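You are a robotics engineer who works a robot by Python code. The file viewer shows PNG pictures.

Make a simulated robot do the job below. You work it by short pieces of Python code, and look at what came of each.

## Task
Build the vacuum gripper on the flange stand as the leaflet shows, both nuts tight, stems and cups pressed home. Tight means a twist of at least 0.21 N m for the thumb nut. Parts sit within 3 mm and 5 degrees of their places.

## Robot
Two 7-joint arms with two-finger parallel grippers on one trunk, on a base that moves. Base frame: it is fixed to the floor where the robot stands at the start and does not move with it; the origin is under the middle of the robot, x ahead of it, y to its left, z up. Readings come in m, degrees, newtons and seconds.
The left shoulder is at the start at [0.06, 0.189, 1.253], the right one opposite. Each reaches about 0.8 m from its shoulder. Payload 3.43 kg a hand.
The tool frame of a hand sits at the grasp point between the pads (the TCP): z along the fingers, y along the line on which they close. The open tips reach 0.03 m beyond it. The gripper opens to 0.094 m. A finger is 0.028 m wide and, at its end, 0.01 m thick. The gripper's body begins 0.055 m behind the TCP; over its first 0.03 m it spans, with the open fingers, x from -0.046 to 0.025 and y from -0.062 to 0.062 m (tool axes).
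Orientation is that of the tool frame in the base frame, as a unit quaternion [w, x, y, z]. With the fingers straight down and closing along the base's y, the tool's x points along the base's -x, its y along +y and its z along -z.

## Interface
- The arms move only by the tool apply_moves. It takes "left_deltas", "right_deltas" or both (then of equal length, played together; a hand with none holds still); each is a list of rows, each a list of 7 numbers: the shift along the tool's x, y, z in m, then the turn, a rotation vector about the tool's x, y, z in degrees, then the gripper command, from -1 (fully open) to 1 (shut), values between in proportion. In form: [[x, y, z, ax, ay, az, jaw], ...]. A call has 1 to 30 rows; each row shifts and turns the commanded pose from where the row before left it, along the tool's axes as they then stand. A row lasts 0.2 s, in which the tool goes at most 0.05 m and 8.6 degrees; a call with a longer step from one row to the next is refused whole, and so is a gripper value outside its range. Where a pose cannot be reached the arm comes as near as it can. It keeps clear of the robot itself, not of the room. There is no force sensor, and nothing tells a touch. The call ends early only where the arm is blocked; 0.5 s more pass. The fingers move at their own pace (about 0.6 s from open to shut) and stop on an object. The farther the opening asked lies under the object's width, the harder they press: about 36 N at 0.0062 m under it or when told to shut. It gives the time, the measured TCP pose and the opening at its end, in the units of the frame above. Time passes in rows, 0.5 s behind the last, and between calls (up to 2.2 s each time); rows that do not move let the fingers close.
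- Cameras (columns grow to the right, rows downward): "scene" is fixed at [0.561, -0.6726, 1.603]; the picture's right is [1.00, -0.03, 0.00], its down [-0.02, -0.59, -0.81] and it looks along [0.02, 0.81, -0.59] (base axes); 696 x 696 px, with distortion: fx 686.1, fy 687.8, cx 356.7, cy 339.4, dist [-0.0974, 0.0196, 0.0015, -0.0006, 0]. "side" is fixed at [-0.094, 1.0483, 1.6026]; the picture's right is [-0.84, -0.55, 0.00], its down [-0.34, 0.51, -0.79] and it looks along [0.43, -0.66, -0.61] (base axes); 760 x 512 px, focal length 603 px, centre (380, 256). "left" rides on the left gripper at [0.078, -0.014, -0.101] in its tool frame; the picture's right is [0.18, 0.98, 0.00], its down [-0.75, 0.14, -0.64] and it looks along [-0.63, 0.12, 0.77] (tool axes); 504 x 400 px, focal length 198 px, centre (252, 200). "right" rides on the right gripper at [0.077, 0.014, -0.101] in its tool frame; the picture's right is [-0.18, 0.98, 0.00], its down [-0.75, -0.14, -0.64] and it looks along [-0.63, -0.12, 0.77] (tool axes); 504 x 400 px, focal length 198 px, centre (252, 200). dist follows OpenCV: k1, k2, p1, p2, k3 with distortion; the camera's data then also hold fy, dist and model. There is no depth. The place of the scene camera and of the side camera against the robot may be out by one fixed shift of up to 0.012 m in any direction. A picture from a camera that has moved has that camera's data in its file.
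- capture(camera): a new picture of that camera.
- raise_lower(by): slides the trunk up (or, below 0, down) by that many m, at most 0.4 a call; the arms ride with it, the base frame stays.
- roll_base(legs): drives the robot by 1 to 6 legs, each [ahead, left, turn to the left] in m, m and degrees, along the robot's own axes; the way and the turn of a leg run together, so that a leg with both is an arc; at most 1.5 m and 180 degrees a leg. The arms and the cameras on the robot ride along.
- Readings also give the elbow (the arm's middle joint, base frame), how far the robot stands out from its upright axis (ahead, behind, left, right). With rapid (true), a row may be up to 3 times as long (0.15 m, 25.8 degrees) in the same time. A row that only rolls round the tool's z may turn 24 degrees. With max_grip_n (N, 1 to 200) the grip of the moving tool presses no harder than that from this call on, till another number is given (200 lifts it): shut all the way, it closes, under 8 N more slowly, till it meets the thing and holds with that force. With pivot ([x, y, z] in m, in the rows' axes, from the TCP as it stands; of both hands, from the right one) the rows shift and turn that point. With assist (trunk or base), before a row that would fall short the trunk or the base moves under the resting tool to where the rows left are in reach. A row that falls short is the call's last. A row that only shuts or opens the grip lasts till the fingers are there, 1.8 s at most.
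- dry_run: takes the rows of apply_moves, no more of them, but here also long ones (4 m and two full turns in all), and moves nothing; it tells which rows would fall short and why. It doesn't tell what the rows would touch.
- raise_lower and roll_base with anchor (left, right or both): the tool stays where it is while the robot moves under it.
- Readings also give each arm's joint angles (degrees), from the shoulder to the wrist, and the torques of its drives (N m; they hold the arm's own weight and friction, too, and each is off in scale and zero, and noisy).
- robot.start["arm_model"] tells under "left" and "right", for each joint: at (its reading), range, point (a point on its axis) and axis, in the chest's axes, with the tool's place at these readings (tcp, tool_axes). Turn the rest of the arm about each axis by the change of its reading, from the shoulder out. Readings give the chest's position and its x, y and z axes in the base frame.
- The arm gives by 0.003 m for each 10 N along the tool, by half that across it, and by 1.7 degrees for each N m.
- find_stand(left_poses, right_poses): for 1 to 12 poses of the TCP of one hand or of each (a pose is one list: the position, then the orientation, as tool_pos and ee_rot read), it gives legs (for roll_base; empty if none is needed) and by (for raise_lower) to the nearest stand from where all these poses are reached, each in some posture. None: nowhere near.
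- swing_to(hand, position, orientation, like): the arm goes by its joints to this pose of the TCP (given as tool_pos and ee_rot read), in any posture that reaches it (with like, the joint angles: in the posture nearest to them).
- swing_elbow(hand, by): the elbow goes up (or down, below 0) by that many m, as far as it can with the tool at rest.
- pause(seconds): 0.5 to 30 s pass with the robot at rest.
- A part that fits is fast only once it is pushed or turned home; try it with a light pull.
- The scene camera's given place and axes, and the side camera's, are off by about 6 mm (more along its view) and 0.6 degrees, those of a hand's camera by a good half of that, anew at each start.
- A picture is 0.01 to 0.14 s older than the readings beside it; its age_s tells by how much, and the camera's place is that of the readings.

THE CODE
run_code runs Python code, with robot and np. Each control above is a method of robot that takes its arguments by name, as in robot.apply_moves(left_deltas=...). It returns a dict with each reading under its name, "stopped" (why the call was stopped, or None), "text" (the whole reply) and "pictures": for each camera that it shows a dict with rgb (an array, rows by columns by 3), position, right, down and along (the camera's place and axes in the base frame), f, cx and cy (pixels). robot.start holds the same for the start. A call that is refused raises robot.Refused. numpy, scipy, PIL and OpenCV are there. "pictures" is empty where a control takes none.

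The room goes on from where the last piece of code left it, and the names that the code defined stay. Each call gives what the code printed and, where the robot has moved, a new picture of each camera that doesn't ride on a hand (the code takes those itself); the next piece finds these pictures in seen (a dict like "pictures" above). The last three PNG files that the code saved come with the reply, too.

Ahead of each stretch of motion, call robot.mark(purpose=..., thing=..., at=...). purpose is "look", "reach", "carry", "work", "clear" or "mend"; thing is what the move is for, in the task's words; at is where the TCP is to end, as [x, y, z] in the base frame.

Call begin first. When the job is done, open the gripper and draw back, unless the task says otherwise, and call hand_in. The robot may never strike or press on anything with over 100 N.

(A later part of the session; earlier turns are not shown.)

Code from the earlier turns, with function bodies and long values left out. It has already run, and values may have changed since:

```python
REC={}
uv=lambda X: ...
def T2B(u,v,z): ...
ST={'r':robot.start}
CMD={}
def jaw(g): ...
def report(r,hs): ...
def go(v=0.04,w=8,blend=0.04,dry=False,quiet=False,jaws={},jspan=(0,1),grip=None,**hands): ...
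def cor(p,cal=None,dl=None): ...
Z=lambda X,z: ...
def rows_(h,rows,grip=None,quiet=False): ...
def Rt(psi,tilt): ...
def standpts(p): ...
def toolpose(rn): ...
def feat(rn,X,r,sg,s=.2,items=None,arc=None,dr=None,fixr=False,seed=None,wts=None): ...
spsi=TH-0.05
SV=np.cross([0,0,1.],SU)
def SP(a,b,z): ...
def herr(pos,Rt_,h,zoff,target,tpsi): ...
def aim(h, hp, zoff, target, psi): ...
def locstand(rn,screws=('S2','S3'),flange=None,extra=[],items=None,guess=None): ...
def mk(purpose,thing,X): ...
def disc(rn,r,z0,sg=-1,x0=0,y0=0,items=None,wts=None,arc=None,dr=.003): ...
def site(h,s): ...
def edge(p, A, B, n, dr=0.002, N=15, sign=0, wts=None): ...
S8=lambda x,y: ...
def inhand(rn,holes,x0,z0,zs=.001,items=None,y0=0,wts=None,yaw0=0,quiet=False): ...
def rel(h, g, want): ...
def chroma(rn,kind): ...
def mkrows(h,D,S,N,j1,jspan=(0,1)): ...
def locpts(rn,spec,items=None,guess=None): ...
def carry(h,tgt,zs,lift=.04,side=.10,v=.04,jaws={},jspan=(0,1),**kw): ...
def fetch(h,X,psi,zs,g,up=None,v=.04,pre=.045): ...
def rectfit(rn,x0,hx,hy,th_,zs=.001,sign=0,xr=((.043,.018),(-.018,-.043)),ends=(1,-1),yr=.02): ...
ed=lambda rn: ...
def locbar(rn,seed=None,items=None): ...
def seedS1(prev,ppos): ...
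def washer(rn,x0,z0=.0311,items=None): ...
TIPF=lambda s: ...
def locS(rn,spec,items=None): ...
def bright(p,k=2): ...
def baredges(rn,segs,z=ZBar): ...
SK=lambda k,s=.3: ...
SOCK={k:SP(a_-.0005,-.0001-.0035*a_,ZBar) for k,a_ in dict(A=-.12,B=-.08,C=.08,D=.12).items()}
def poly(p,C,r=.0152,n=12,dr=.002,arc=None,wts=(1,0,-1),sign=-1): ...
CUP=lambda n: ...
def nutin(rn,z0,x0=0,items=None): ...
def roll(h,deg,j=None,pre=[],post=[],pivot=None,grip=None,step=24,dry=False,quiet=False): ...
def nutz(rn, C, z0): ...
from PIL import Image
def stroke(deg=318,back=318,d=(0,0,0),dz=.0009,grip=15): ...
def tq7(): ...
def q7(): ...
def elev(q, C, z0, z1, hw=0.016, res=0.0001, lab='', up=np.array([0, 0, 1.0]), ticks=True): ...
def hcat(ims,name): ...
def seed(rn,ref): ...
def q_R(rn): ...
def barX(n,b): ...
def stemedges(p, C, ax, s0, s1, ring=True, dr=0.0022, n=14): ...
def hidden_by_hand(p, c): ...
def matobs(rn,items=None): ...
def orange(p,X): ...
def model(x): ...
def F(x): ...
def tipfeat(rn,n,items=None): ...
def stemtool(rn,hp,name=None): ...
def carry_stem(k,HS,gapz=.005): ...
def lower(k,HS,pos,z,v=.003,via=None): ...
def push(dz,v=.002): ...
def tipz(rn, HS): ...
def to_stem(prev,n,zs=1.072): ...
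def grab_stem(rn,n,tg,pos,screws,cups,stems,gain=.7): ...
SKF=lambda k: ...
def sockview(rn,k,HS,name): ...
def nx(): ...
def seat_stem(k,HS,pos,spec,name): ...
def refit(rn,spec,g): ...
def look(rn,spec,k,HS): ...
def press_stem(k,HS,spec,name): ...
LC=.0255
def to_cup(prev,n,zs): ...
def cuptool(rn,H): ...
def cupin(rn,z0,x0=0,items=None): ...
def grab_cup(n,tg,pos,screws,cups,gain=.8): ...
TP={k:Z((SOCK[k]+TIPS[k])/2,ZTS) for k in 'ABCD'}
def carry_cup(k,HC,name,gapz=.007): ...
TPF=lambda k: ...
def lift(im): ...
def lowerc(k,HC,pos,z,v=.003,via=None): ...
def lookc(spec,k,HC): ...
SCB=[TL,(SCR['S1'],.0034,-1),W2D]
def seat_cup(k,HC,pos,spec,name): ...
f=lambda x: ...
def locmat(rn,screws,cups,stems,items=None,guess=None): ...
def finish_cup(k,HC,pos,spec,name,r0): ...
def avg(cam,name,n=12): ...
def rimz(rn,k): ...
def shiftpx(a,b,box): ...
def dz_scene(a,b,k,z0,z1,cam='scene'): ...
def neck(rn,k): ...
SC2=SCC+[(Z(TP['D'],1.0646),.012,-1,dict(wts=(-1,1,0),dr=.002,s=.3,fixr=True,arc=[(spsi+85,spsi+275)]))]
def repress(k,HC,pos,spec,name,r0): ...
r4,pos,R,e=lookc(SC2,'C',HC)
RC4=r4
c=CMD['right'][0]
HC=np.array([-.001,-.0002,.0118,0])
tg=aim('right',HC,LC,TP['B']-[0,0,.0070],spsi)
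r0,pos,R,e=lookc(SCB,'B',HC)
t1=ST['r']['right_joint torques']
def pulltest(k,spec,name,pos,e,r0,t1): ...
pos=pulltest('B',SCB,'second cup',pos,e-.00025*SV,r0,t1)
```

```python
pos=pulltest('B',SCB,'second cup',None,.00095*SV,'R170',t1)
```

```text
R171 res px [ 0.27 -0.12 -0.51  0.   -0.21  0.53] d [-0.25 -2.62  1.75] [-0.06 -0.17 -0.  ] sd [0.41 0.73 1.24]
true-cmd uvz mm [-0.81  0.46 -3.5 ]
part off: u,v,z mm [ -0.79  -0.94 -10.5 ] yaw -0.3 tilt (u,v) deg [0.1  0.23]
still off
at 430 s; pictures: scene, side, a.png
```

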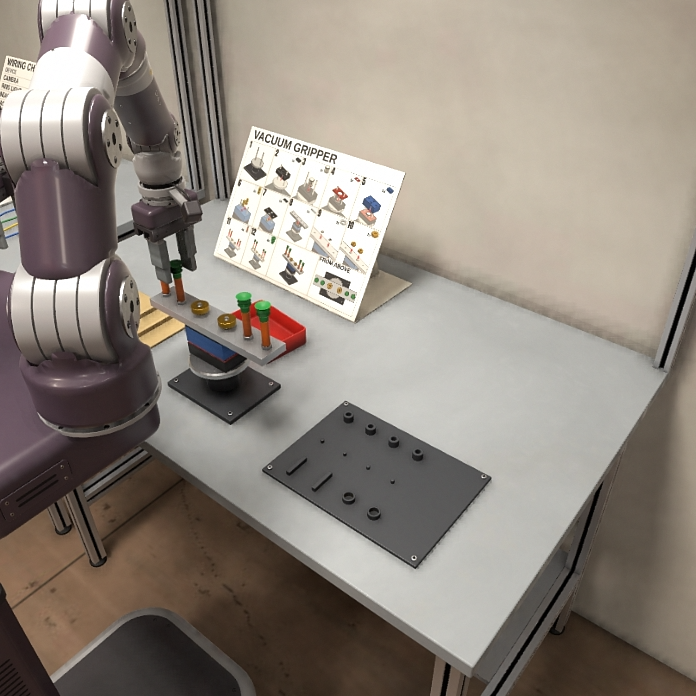

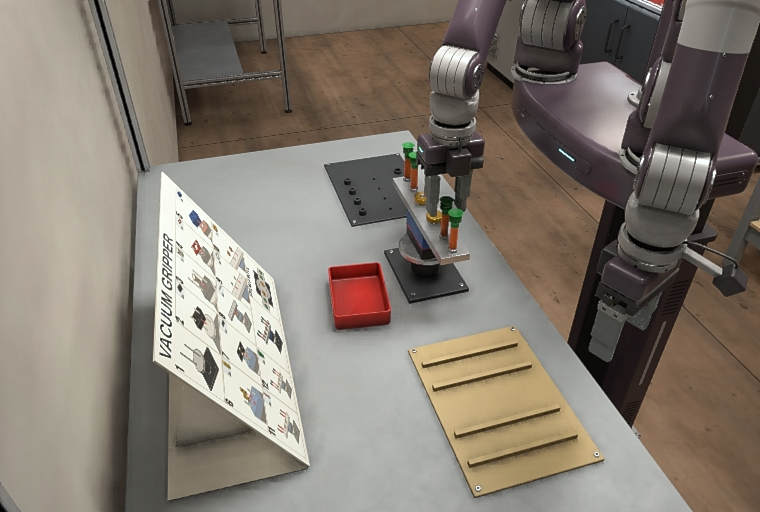

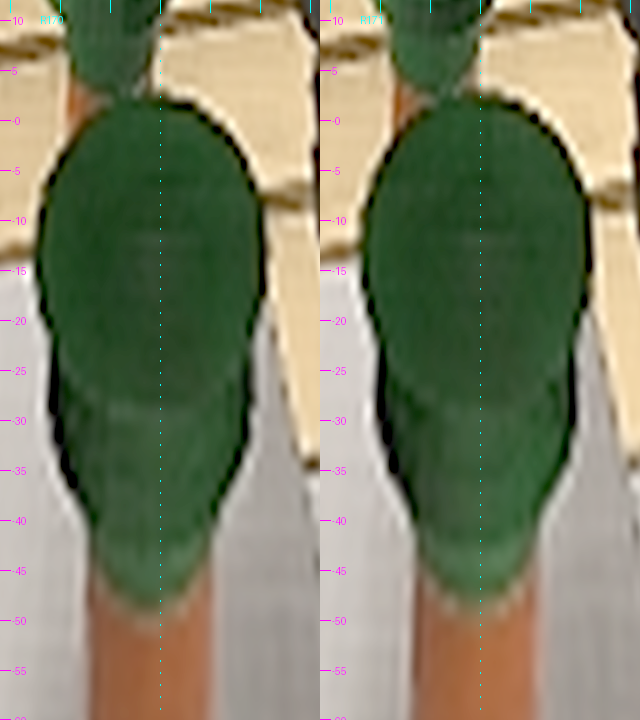

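```python
p,R=CMD['right']; CMD['right']=(p+.0019*SV,R)
rows_('right',[[0,0,0,0,0,0,1]],grip=20)
r1,pos1,R1,e=lookc(SCB,'B',HC); neck(r1,'B')
mk('work','second cup',CMD['right'][0])
push(-.0015,v=.002)
r=robot.pause(seconds=1.); ST['r']=r; report(r,['right'])
r2,pos,R,e=lookc(SCB,'B',HC); neck(r2,'B')
print('free',t1)
hcat([cuptool(q,HC) for q in('R171',r1,r2)],'a.png')
```

```text
t=431.9 right pos [0.2845 0.2833 1.0767] err mm [-2.71  0.01  0.4 ] deg [-0.11  0.04 -0.19] gap 0.0224 q [-41.2, 25.3, 26.5, 88.5, 0.0, 39.7, -48.5] tq [-1.0, -13.59, -9.91, -4.95, 0.16, -0.14, -0.04]
R172 res px [ 0.03 -0.04 -0.   -0.02 -0.18  0.17] d [-1.61 -1.69 -0.81] [-0.01 -0.04  0.01] sd [0.28 0.56 0.92]
true-cmd uvz mm [ 0.09 -0.18 -0.81]
part off: u,v,z mm [ 0.16  0.1  -7.81] yaw -0.17 tilt (u,v) deg [ 0.17 -0.1 ]
R172 B neck 1038.55 foot 995.77 diff 42.78
t=432.4 right pos [0.2847 0.2832 1.0768] err mm [-2.51 -0.09 -1.  ] deg [-0.11  0.04 -0.19] gap 0.0224 q [-41.1, 25.0, 26.6, 88.7, 0.0, 39.6, -48.7] tq [-0.26, -15.66, -11.5, -5.39, -0.13, 0.16, -0.03]
t=433.4 right pos [0.2849 0.2835 1.0784] err mm [-2.31  0.21  0.6 ] deg [-0.04 -0.11 -0.19] gap 0.0224 q [-41.2, 24.9, 26.5, 88.7, -0.1, 39.9, -48.5] tq [-0.94, -12.85, -9.78, -4.93, 0.14, 0.06, -0.06]
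R173 res px [-0.05 -0.02  0.05  0.02  0.01 -0.05] d [-1.95 -2.9  -1.69] [0.01 0.01 0.  ] sd [0.27 0.56 0.91]
true-cmd uvz mm [ 0.46 -0.48 -0.71]
part off: u,v,z mm [ 0.49 -0.13 -6.21] yaw -0.12 tilt (u,v) deg [ 0.1 -0. ]
R173 B neck 1039.81 foot 994.86 diff 44.95
free [-0.64, -13.63, -9.54, -4.55, 0.23, -0.07, -0.05]
at 433 s; pictures: scene, side, a.png
```

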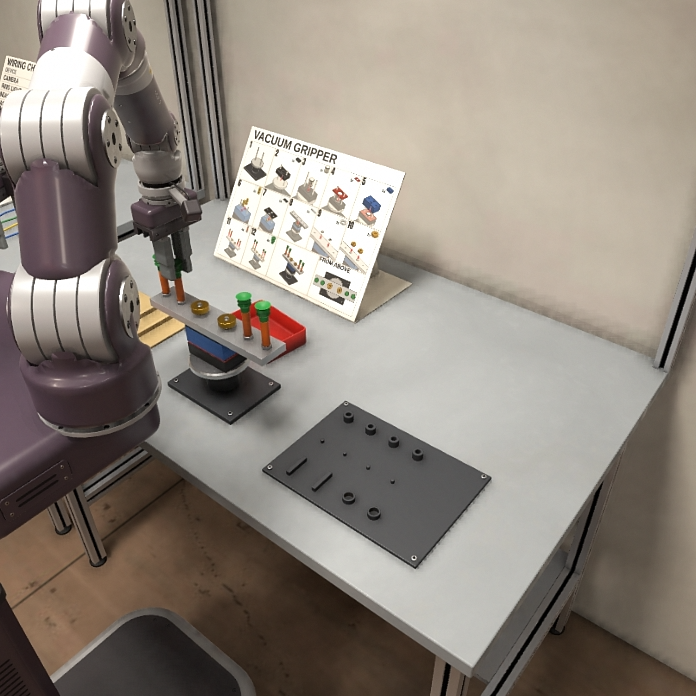

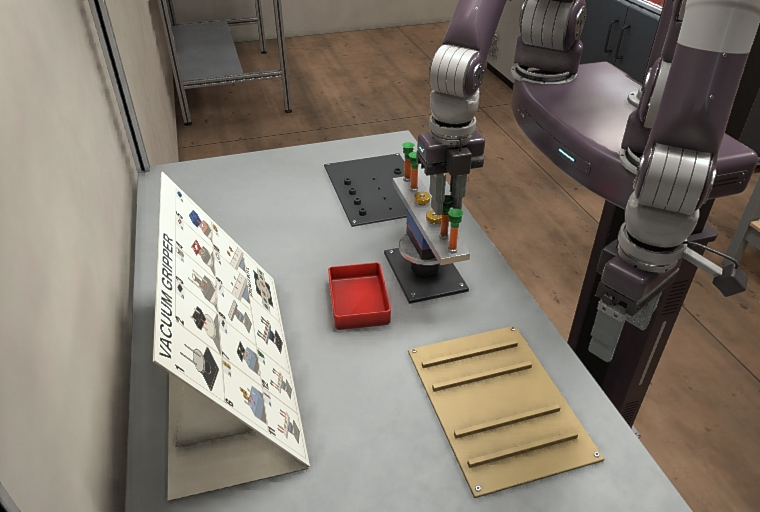

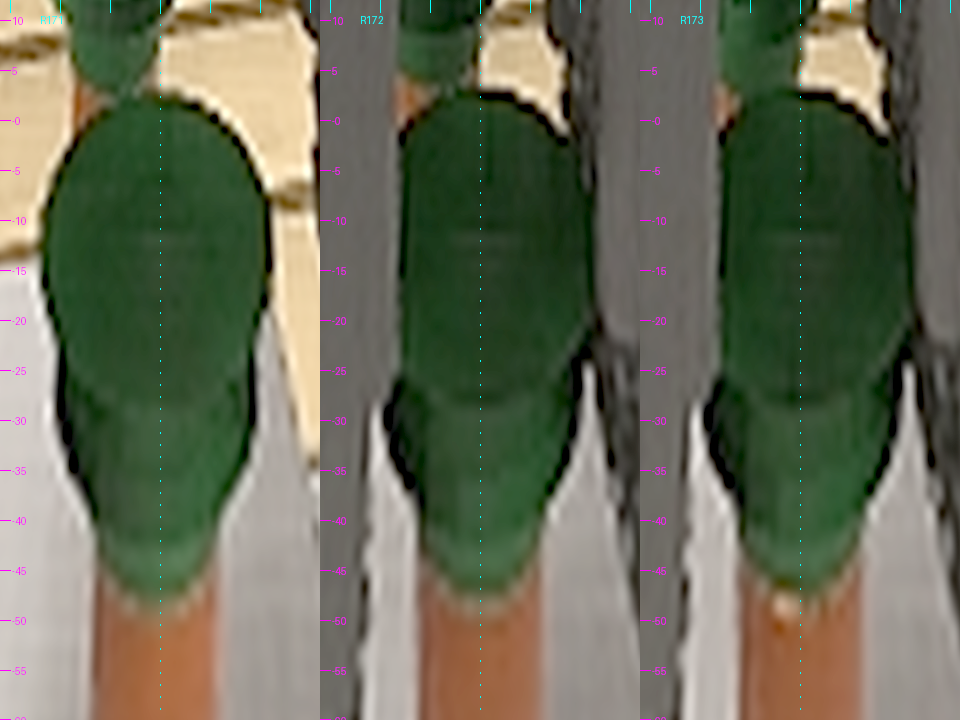

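```python
HC=np.array([-.0011,-.0002,.0116,0])
mk('mend','second cup',CMD['right'][0]+[0,0,.009])
c=CMD['right'][0]; lowerc('B',HC,c+(pos-c)*[.5,.5,.3],.004,v=.003)
r0,pos,R,e=lookc(SCB,'B',HC)
t1=ST['r']['right_joint torques']
assert np.linalg.norm(e[:2])<.001
c=CMD['right'][0]; lowerc('B',HC,c+(pos-c)*[.6,.6,.3],-.003,v=.002,via=.001)
t2=ST['r']['right_joint torques']
r1,pos,R,e=lookc(SCB,'B',HC)
hcat([cuptool(q,HC) for q in(r0,r1)],'a.png')
assert e[2]<-.0015 and t2[1]-t1[1]<1.2
mk('work','second cup',CMD['right'][0]-[0,0,.004])
p,R=CMD['right']; go(right=[(p-[0,0,.009],R)],v=.002,grip=30)
t3=ST['r']['right_joint torques']
r2,pos,R,e=lookc(SCB,'B',HC); n2=neck(r2,'B')
hcat([cuptool(q,HC) for q in(r0,r1,r2)],'a.png')
print(t1,t2,t3)
```

```text
t=434.4 right pos [0.284  0.2839 1.0877] err mm [-3.1   0.96  0.6 ] deg [-0.04 -0.11 -0.19] gap 0.0224 q [-41.2, 24.0, 25.9, 88.8, -0.1, 41.2, -48.5] tq [-0.96, -12.97, -9.77, -4.86, 0.15, 0.08, -0.03]
R174 res px [ 0.   -0.05  0.06 -0.03 -0.19  0.2 ] d [-1.94 -1.65 -2.16] [-0.01 -0.03  0.02] sd [0.29 0.61 0.99]
true-cmd uvz mm [-0.1  -0.46  0.28]
part off: u,v,z mm [-0.04 -0.42  4.28] yaw -0.14 tilt (u,v) deg [0.1  0.07]
t=435.8 right pos [0.2842 0.2833 1.0809] err mm [-2.9   0.36  0.8 ] deg [-0.04 -0.11 -0.19] gap 0.0224 q [-41.2, 24.6, 26.3, 88.8, -0.1, 40.2, -48.5] tq [-1.25, -13.27, -9.26, -4.23, 0.09, 0.1, 0.02]
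R175 res px [ 0.02 -0.05 -0.01  0.   -0.06  0.12] d [-0.42 -2.36 -1.81] [-0.01 -0.02  0.01] sd [0.28 0.57 0.93]
true-cmd uvz mm [ 0.36 -0.36  0.02]
part off: u,v,z mm [ 0.39 -0.31 -2.98] yaw -0.2 tilt (u,v) deg [0.05 0.07]
t=437.3 right pos [0.2845 0.2827 1.0761] err mm [-2.6  -0.24  5.  ] deg [ 0.03 -0.25 -0.23] gap 0.022 q [-41.1, 25.3, 26.6, 88.5, -0.1, 39.6, -48.6] tq [-0.63, -9.86, -6.51, -2.81, 0.06, -0.15, -0.03]
R176 res px [-0.03 -0.07  0.06  0.07 -0.04  0.07] d [-1.65 -1.55 -2.21] [-0.02 -0.    0.02] sd [0.27 0.56 0.91]
true-cmd uvz mm [ 0.19 -0.24  4.91]
part off: u,v,z mm [ 0.26 -0.14 -7.09] yaw -0.16 tilt (u,v) deg [0.1  0.15]
R176 B neck 1038.62 foot 995.84 diff 42.78
[-0.96, -12.97, -9.77, -4.86, 0.15, 0.08, -0.03] [-1.25, -13.27, -9.26, -4.23, 0.09, 0.1, 0.02] [-0.63, -9.86, -6.51, -2.81, 0.06, -0.15, -0.03]
at 437 s; pictures: scene, side, a.png
```

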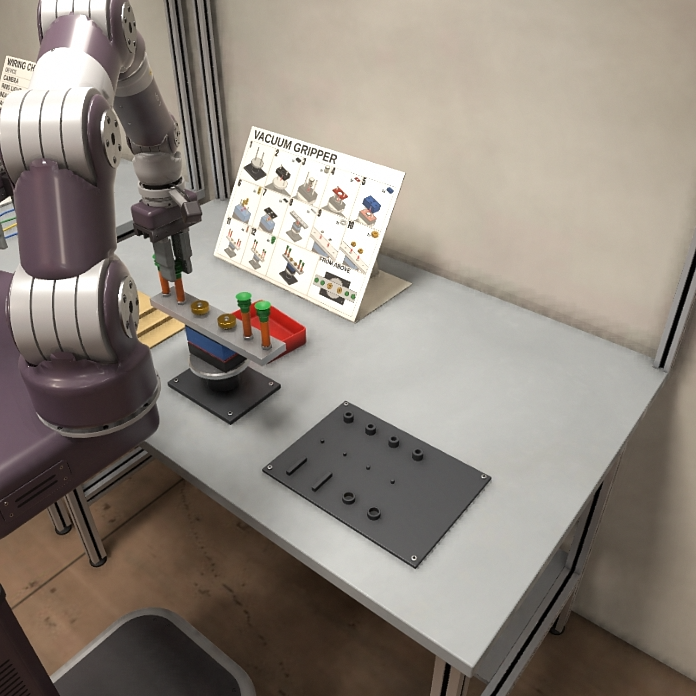

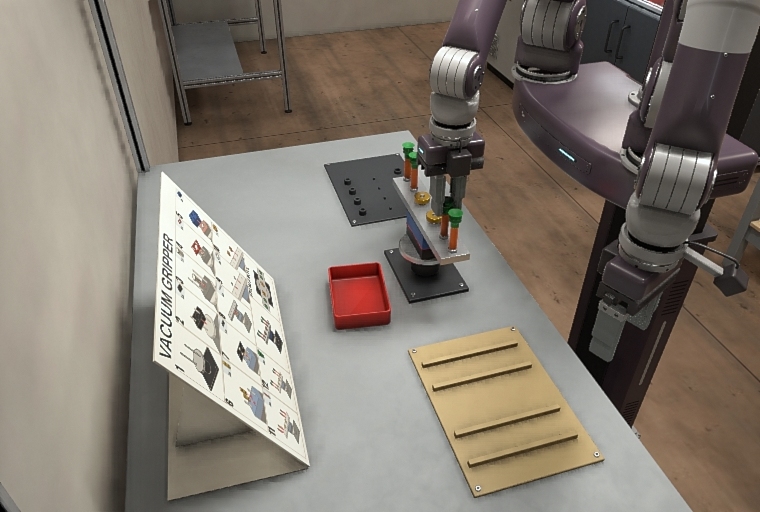

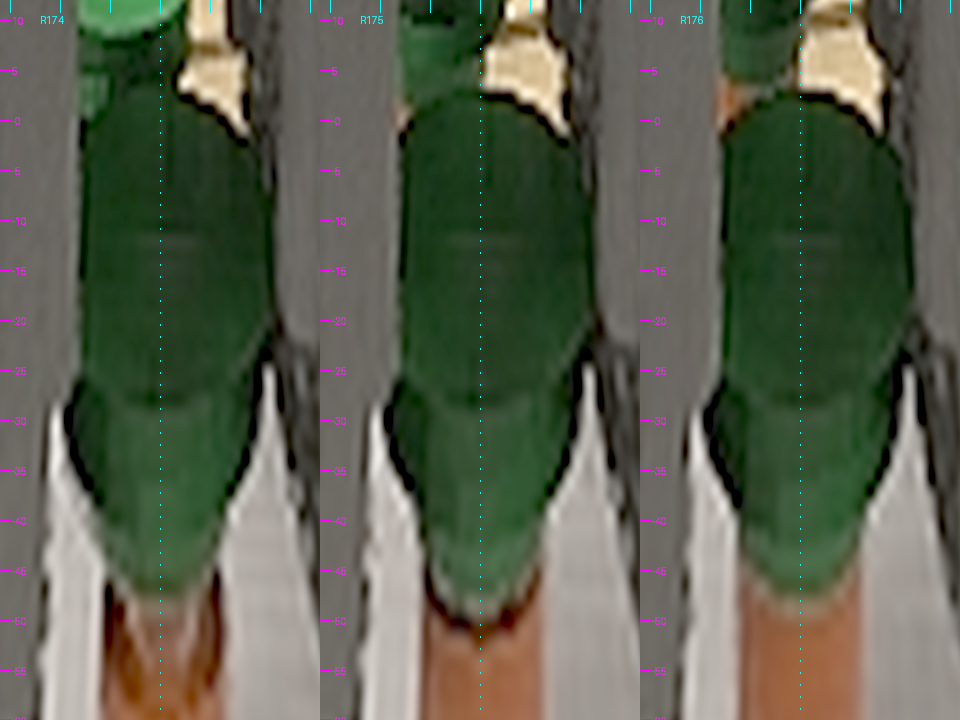

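```python
push(.0015,v=.002); t3=ST['r']['right_joint torques']
f2=(t1[1]+t2[1])/2-.05; f3=-9.7
def load():
    t=ST['r']['right_joint torques']; return ((t[1]-f2)/.40+(t[2]-f3)/.30)/2
print('load N',load())
push(-(load()*.0003+.0013),v=.003)
r=robot.pause(seconds=.5); ST['r']=r; report(r,['right']); print('load N',load())
if load()>-1.6:
    push(-min(.0016,(load()+2.5)*.0003),v=.002)
    r=robot.pause(seconds=.5); ST['r']=r; report(r,['right']); print('load N',load())
r=robot.pause(seconds=.5); ST['r']=r; report(r,['right']); print('load N',load())
r3,pos,R,e=lookc(SCB,'B',HC); neck(r3,'B')
hcat([cuptool(q,HC) for q in('R173',r2,r3)],'a.png')
```

```text
t=437.7 right pos [0.2845 0.2827 1.0761] err mm [-2.6  -0.24  6.5 ] deg [ 0.07 -0.15 -0.23] gap 0.022 q [-41.1, 25.3, 26.6, 88.4, 0.0, 39.5, -48.7] tq [-0.62, -7.0, -4.89, -2.46, -0.01, -0.21, 0.01]
load N 15.729166666666668
t=438.6 right pos [0.2846 0.2828 1.0761] err mm [-2.5  -0.14  0.48] deg [ 0.    0.   -0.23] gap 0.022 q [-41.1, 25.1, 26.6, 88.7, 0.0, 39.6, -48.7] tq [-0.22, -13.37, -9.33, -4.22, -0.1, 0.19, 0.01]
t=439.1 right pos [0.2846 0.2828 1.0761] err mm [-2.5  -0.14  0.48] deg [ 0.    0.   -0.23] gap 0.022 q [-41.1, 25.1, 26.6, 88.7, 0.0, 39.5, -48.7] tq [0.01, -13.07, -9.44, -4.14, -0.13, 0.37, -0.05]
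load N 0.5583333333333348
t=439.4 right pos [0.2845 0.2827 1.0761] err mm [-2.6  -0.24 -0.44] deg [-0.04 -0.11 -0.23] gap 0.022 q [-41.1, 25.0, 26.6, 88.7, -0.1, 39.5, -48.6] tq [-1.1, -14.63, -10.18, -4.4, 0.12, 0.51, -0.03]
t=439.9 right pos [0.2845 0.2827 1.0761] err mm [-2.6  -0.24 -0.44] deg [ 0.03 -0.25 -0.23] gap 0.022 q [-41.2, 25.0, 26.7, 88.7, -0.2, 39.5, -48.4] tq [-0.85, -14.1, -10.59, -4.8, 0.17, 0.47, -0.05]
load N -2.6458333333333317
t=440.4 right pos [0.2845 0.2827 1.0761] err mm [-2.6  -0.24 -0.44] deg [ 0.03 -0.25 -0.23] gap 0.022 q [-41.2, 25.0, 26.6, 88.7, -0.2, 39.5, -48.4] tq [-0.93, -14.17, -10.52, -4.9, 0.15, 0.4, -0.04]
load N -2.616666666666665
R177 res px [-0.02 -0.09  0.02  0.1  -0.02  0.09] d [-1.67 -1.58 -2.25] [-0.03 -0.01  0.02] sd [0.27 0.56 0.92]
true-cmd uvz mm [ 0.2  -0.23 -0.48]
part off: u,v,z mm [ 0.3  -0.13 -7.05] yaw -0.17 tilt (u,v) deg [0.16 0.14]
R177 B neck 1038.69 foot 995.56 diff 43.13
at 440 s; pictures: scene, side, a.png
```

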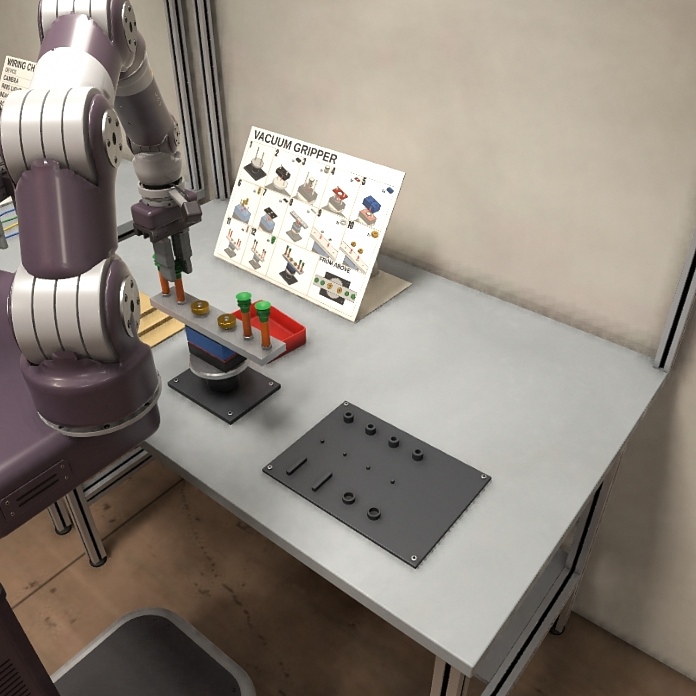

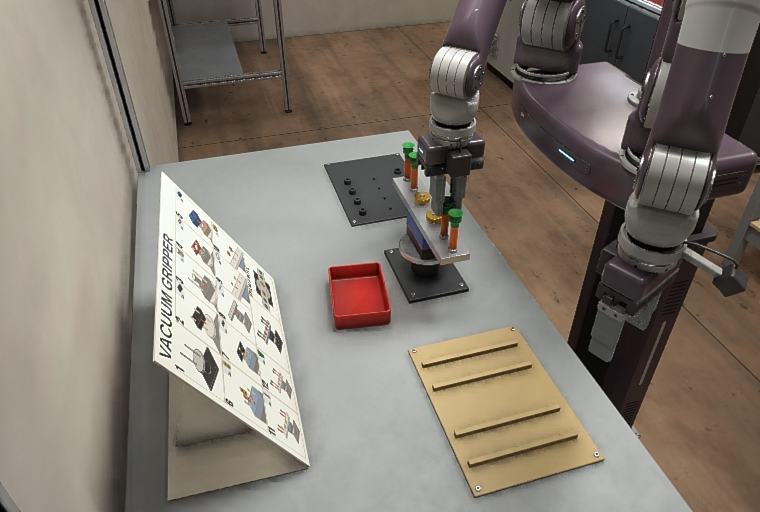

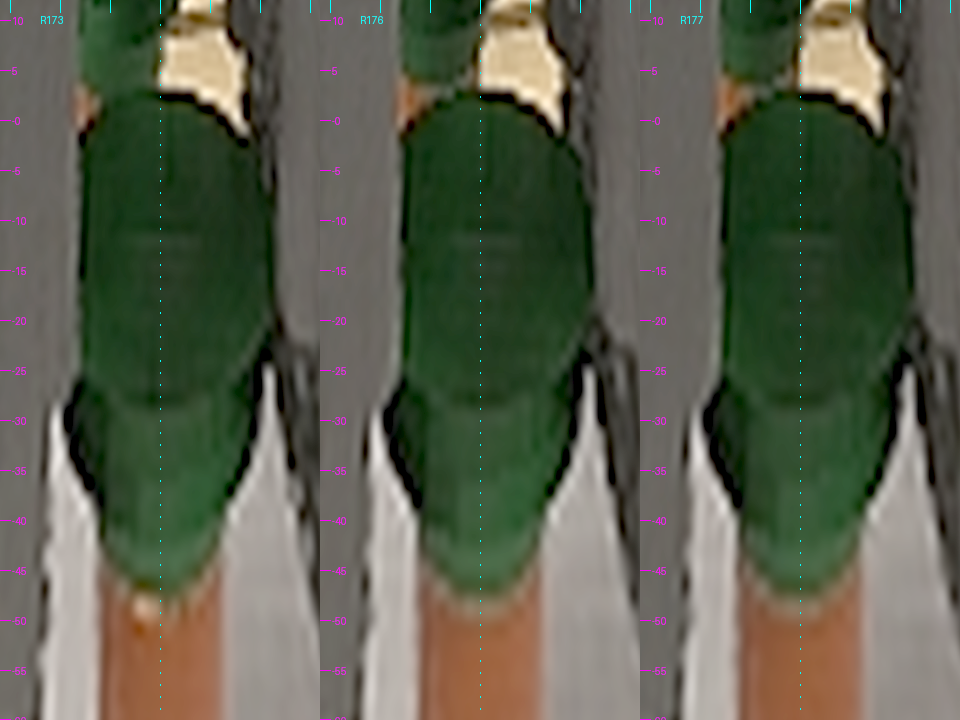

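```python
r5,pos,R,e=lookc(SCB,'B',HC); assert neck(r5,'B')[0]<1039.3
push(.0022,v=.003)
p,R=CMD['right']; END=T2B(.44,.32,1.14)
mk('clear','second cup',END)
rows_('right',[[0,0,0,0,0,0,jaw(.045)]])
go(right=[(Z(p,1.14),R),(END,R)],v=.04,blend=.025,jaws={'right':-1},jspan=(.4,1),grip=200)
robot.pause(seconds=1.)
avg('scene','S40'); avg('side','D40')
for k in 'ABCD': print(k,rimz('S40',k),rimz('D40',k))
hcat([elev(cor(REC['S40']),SOCK[k],.975,1.08,lab=k) for k in 'ABCD'],'a.png')
a=Image.fromarray(REC['S40']['rgb']).crop((135,240,315,430)).resize((810,855),Image.LANCZOS);b_=Image.fromarray(REC['D40']['rgb']).crop((370,135,490,310)).resize((586,855),Image.LANCZOS);hcat([a,b_],'b.png')
hcat([Image.fromarray(REC[q]['rgb']) for q in('side0','D40')],'c.png')
```

```text
R178 res px [-0.02 -0.09  0.06  0.09 -0.1   0.12] d [-1.67 -1.69 -2.07] [-0.03 -0.02  0.02] sd [0.27 0.57 0.92]
true-cmd uvz mm [ 0.17 -0.21 -0.69]
part off: u,v,z mm [ 0.27 -0.11 -7.26] yaw -0.18 tilt (u,v) deg [0.16 0.15]
R178 B neck 1038.62 foot 995.35 diff 43.27
t=440.9 right pos [0.2846 0.2827 1.0761] err mm [-2.5  -0.24  1.76] deg [ 0.03 -0.25 -0.23] gap 0.022 q [-41.1, 25.1, 26.6, 88.6, -0.1, 39.5, -48.6] tq [-0.38, -11.79, -9.06, -4.21, -0.08, 0.44, 0.01]
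t=441.5 right pos [0.284  0.2822 1.0752] err mm [-3.1  -0.74  0.86] deg [-0.08 -0.22 -0.23] gap 0.0451 q [-41.2, 25.2, 26.7, 88.6, -0.1, 39.5, -48.5] tq [-1.28, -12.65, -9.95, -5.11, 0.12, 0.08, 0.01]
t=445.4 right pos [ 0.5401 -0.0327  1.1401] err mm [-2.96  0.19  0.1 ] deg [ 0.18 -0.19 -0.08] gap 0.0938 q [28.7, -7.7, 30.4, 120.9, 0.2, 36.1, -118.7] tq [-0.71, -6.8, -7.56, -4.55, 0.16, -0.06, -0.08]
A [1064.55 1064.75] [1065.15 1065.45]
B [1064.7  1064.95] [1064.7  1065.35]
C [1064.45 1064.7 ] [1064.65 1064.9 ]
D [1064.55 1064.25] [1064.7 1065. ]
at 446 s; pictures: scene, side, a.png, b.png, c.png
```

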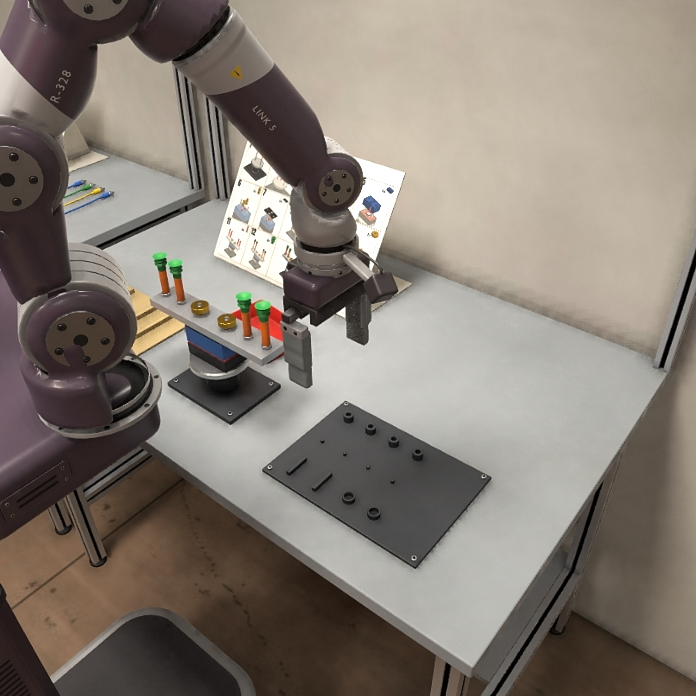

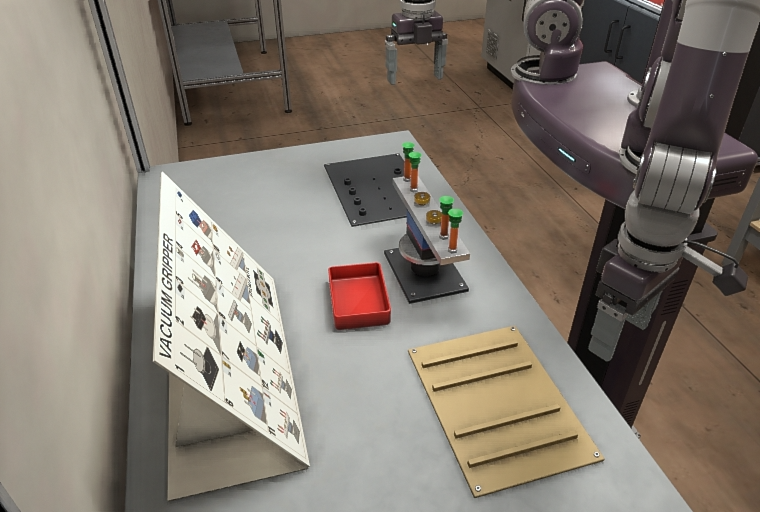

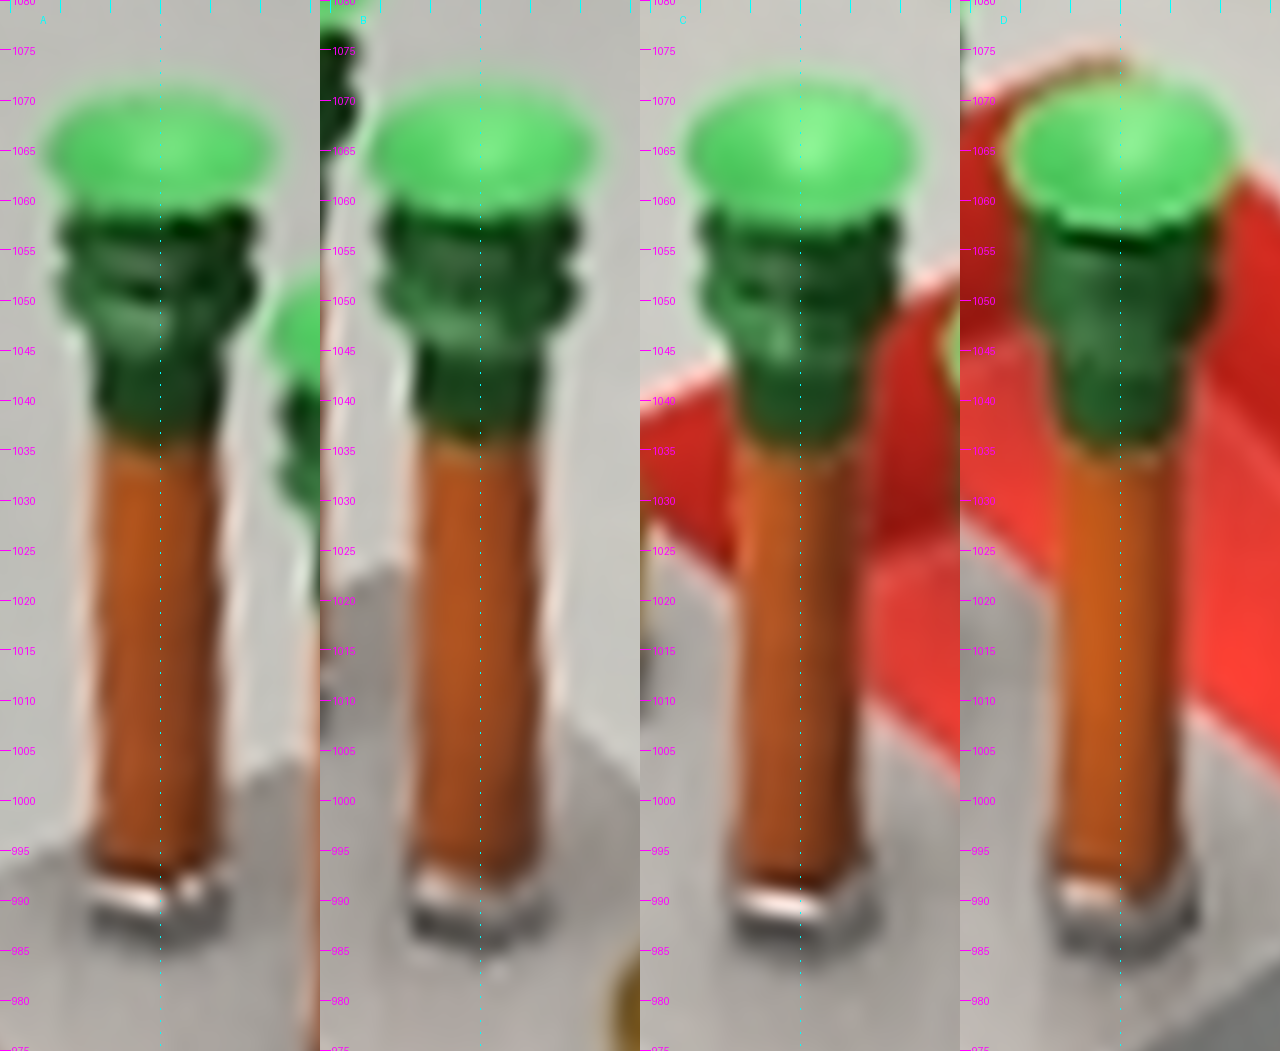

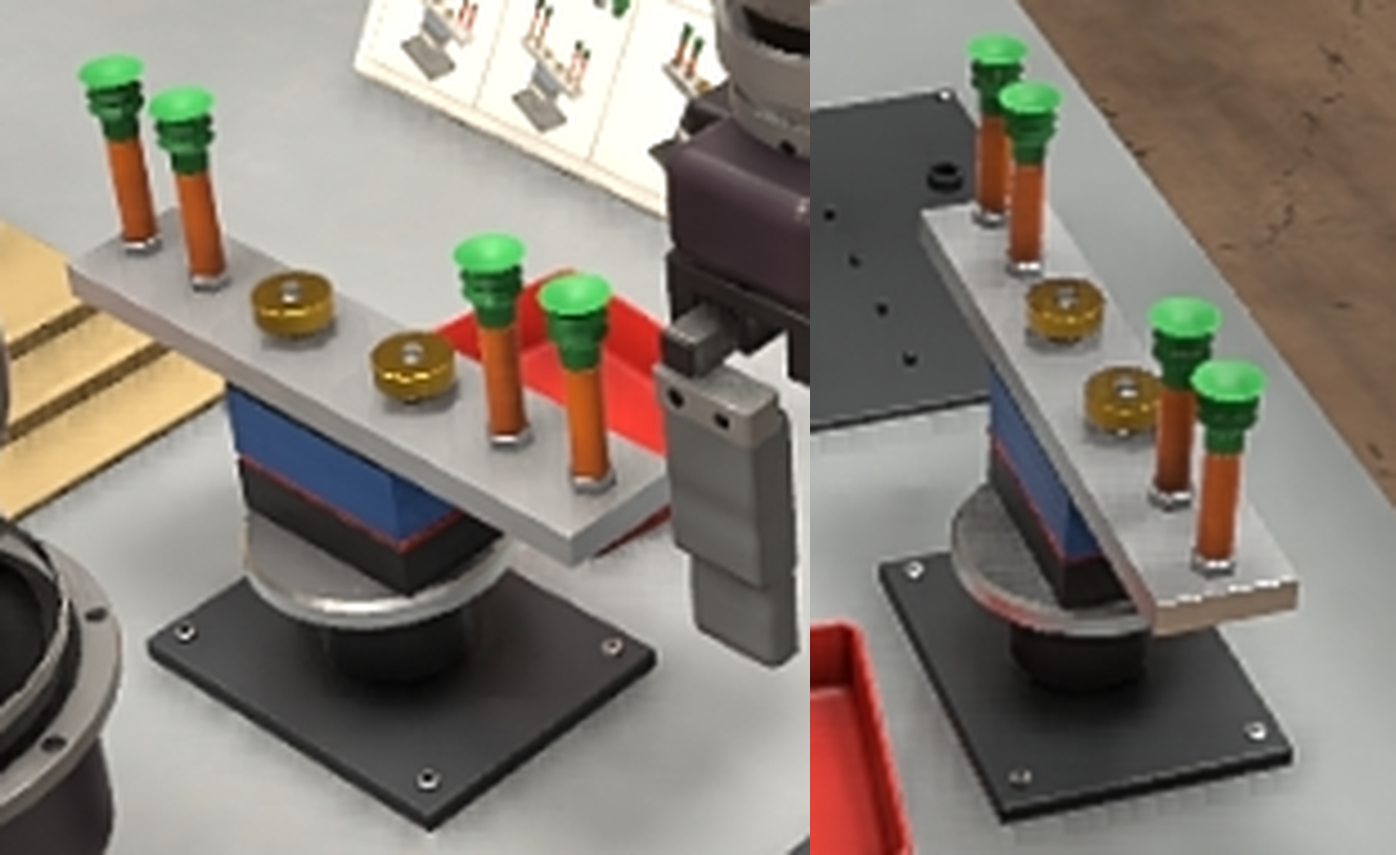

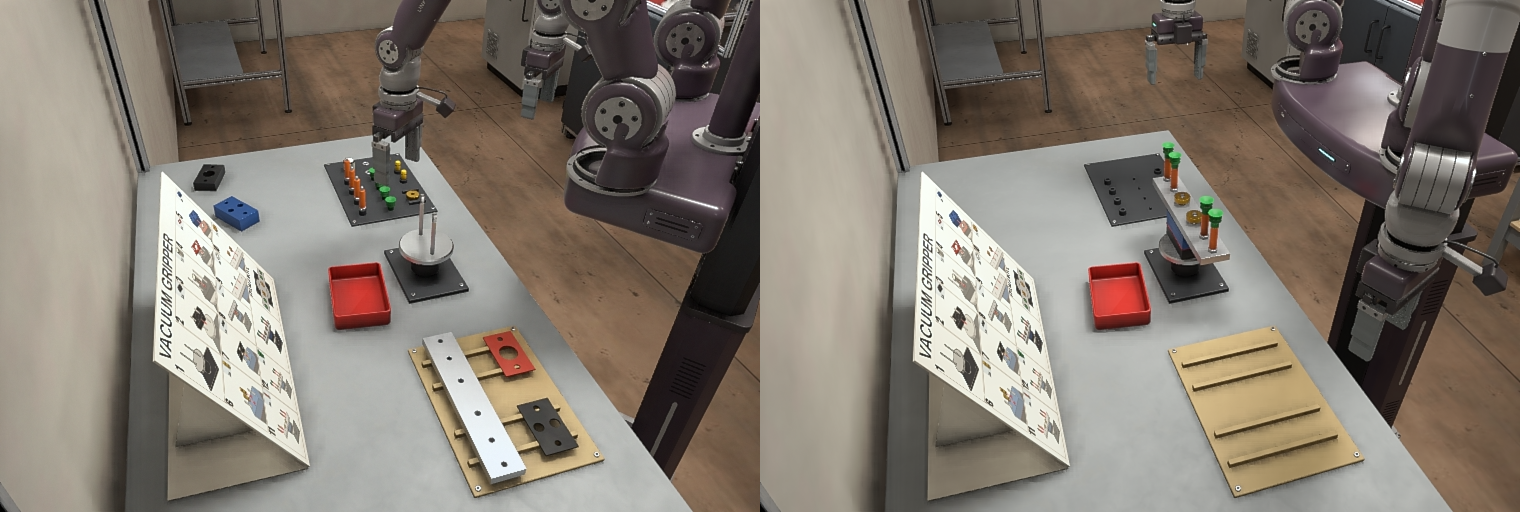

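Request:
hand_in()

```text
Handed in.
```

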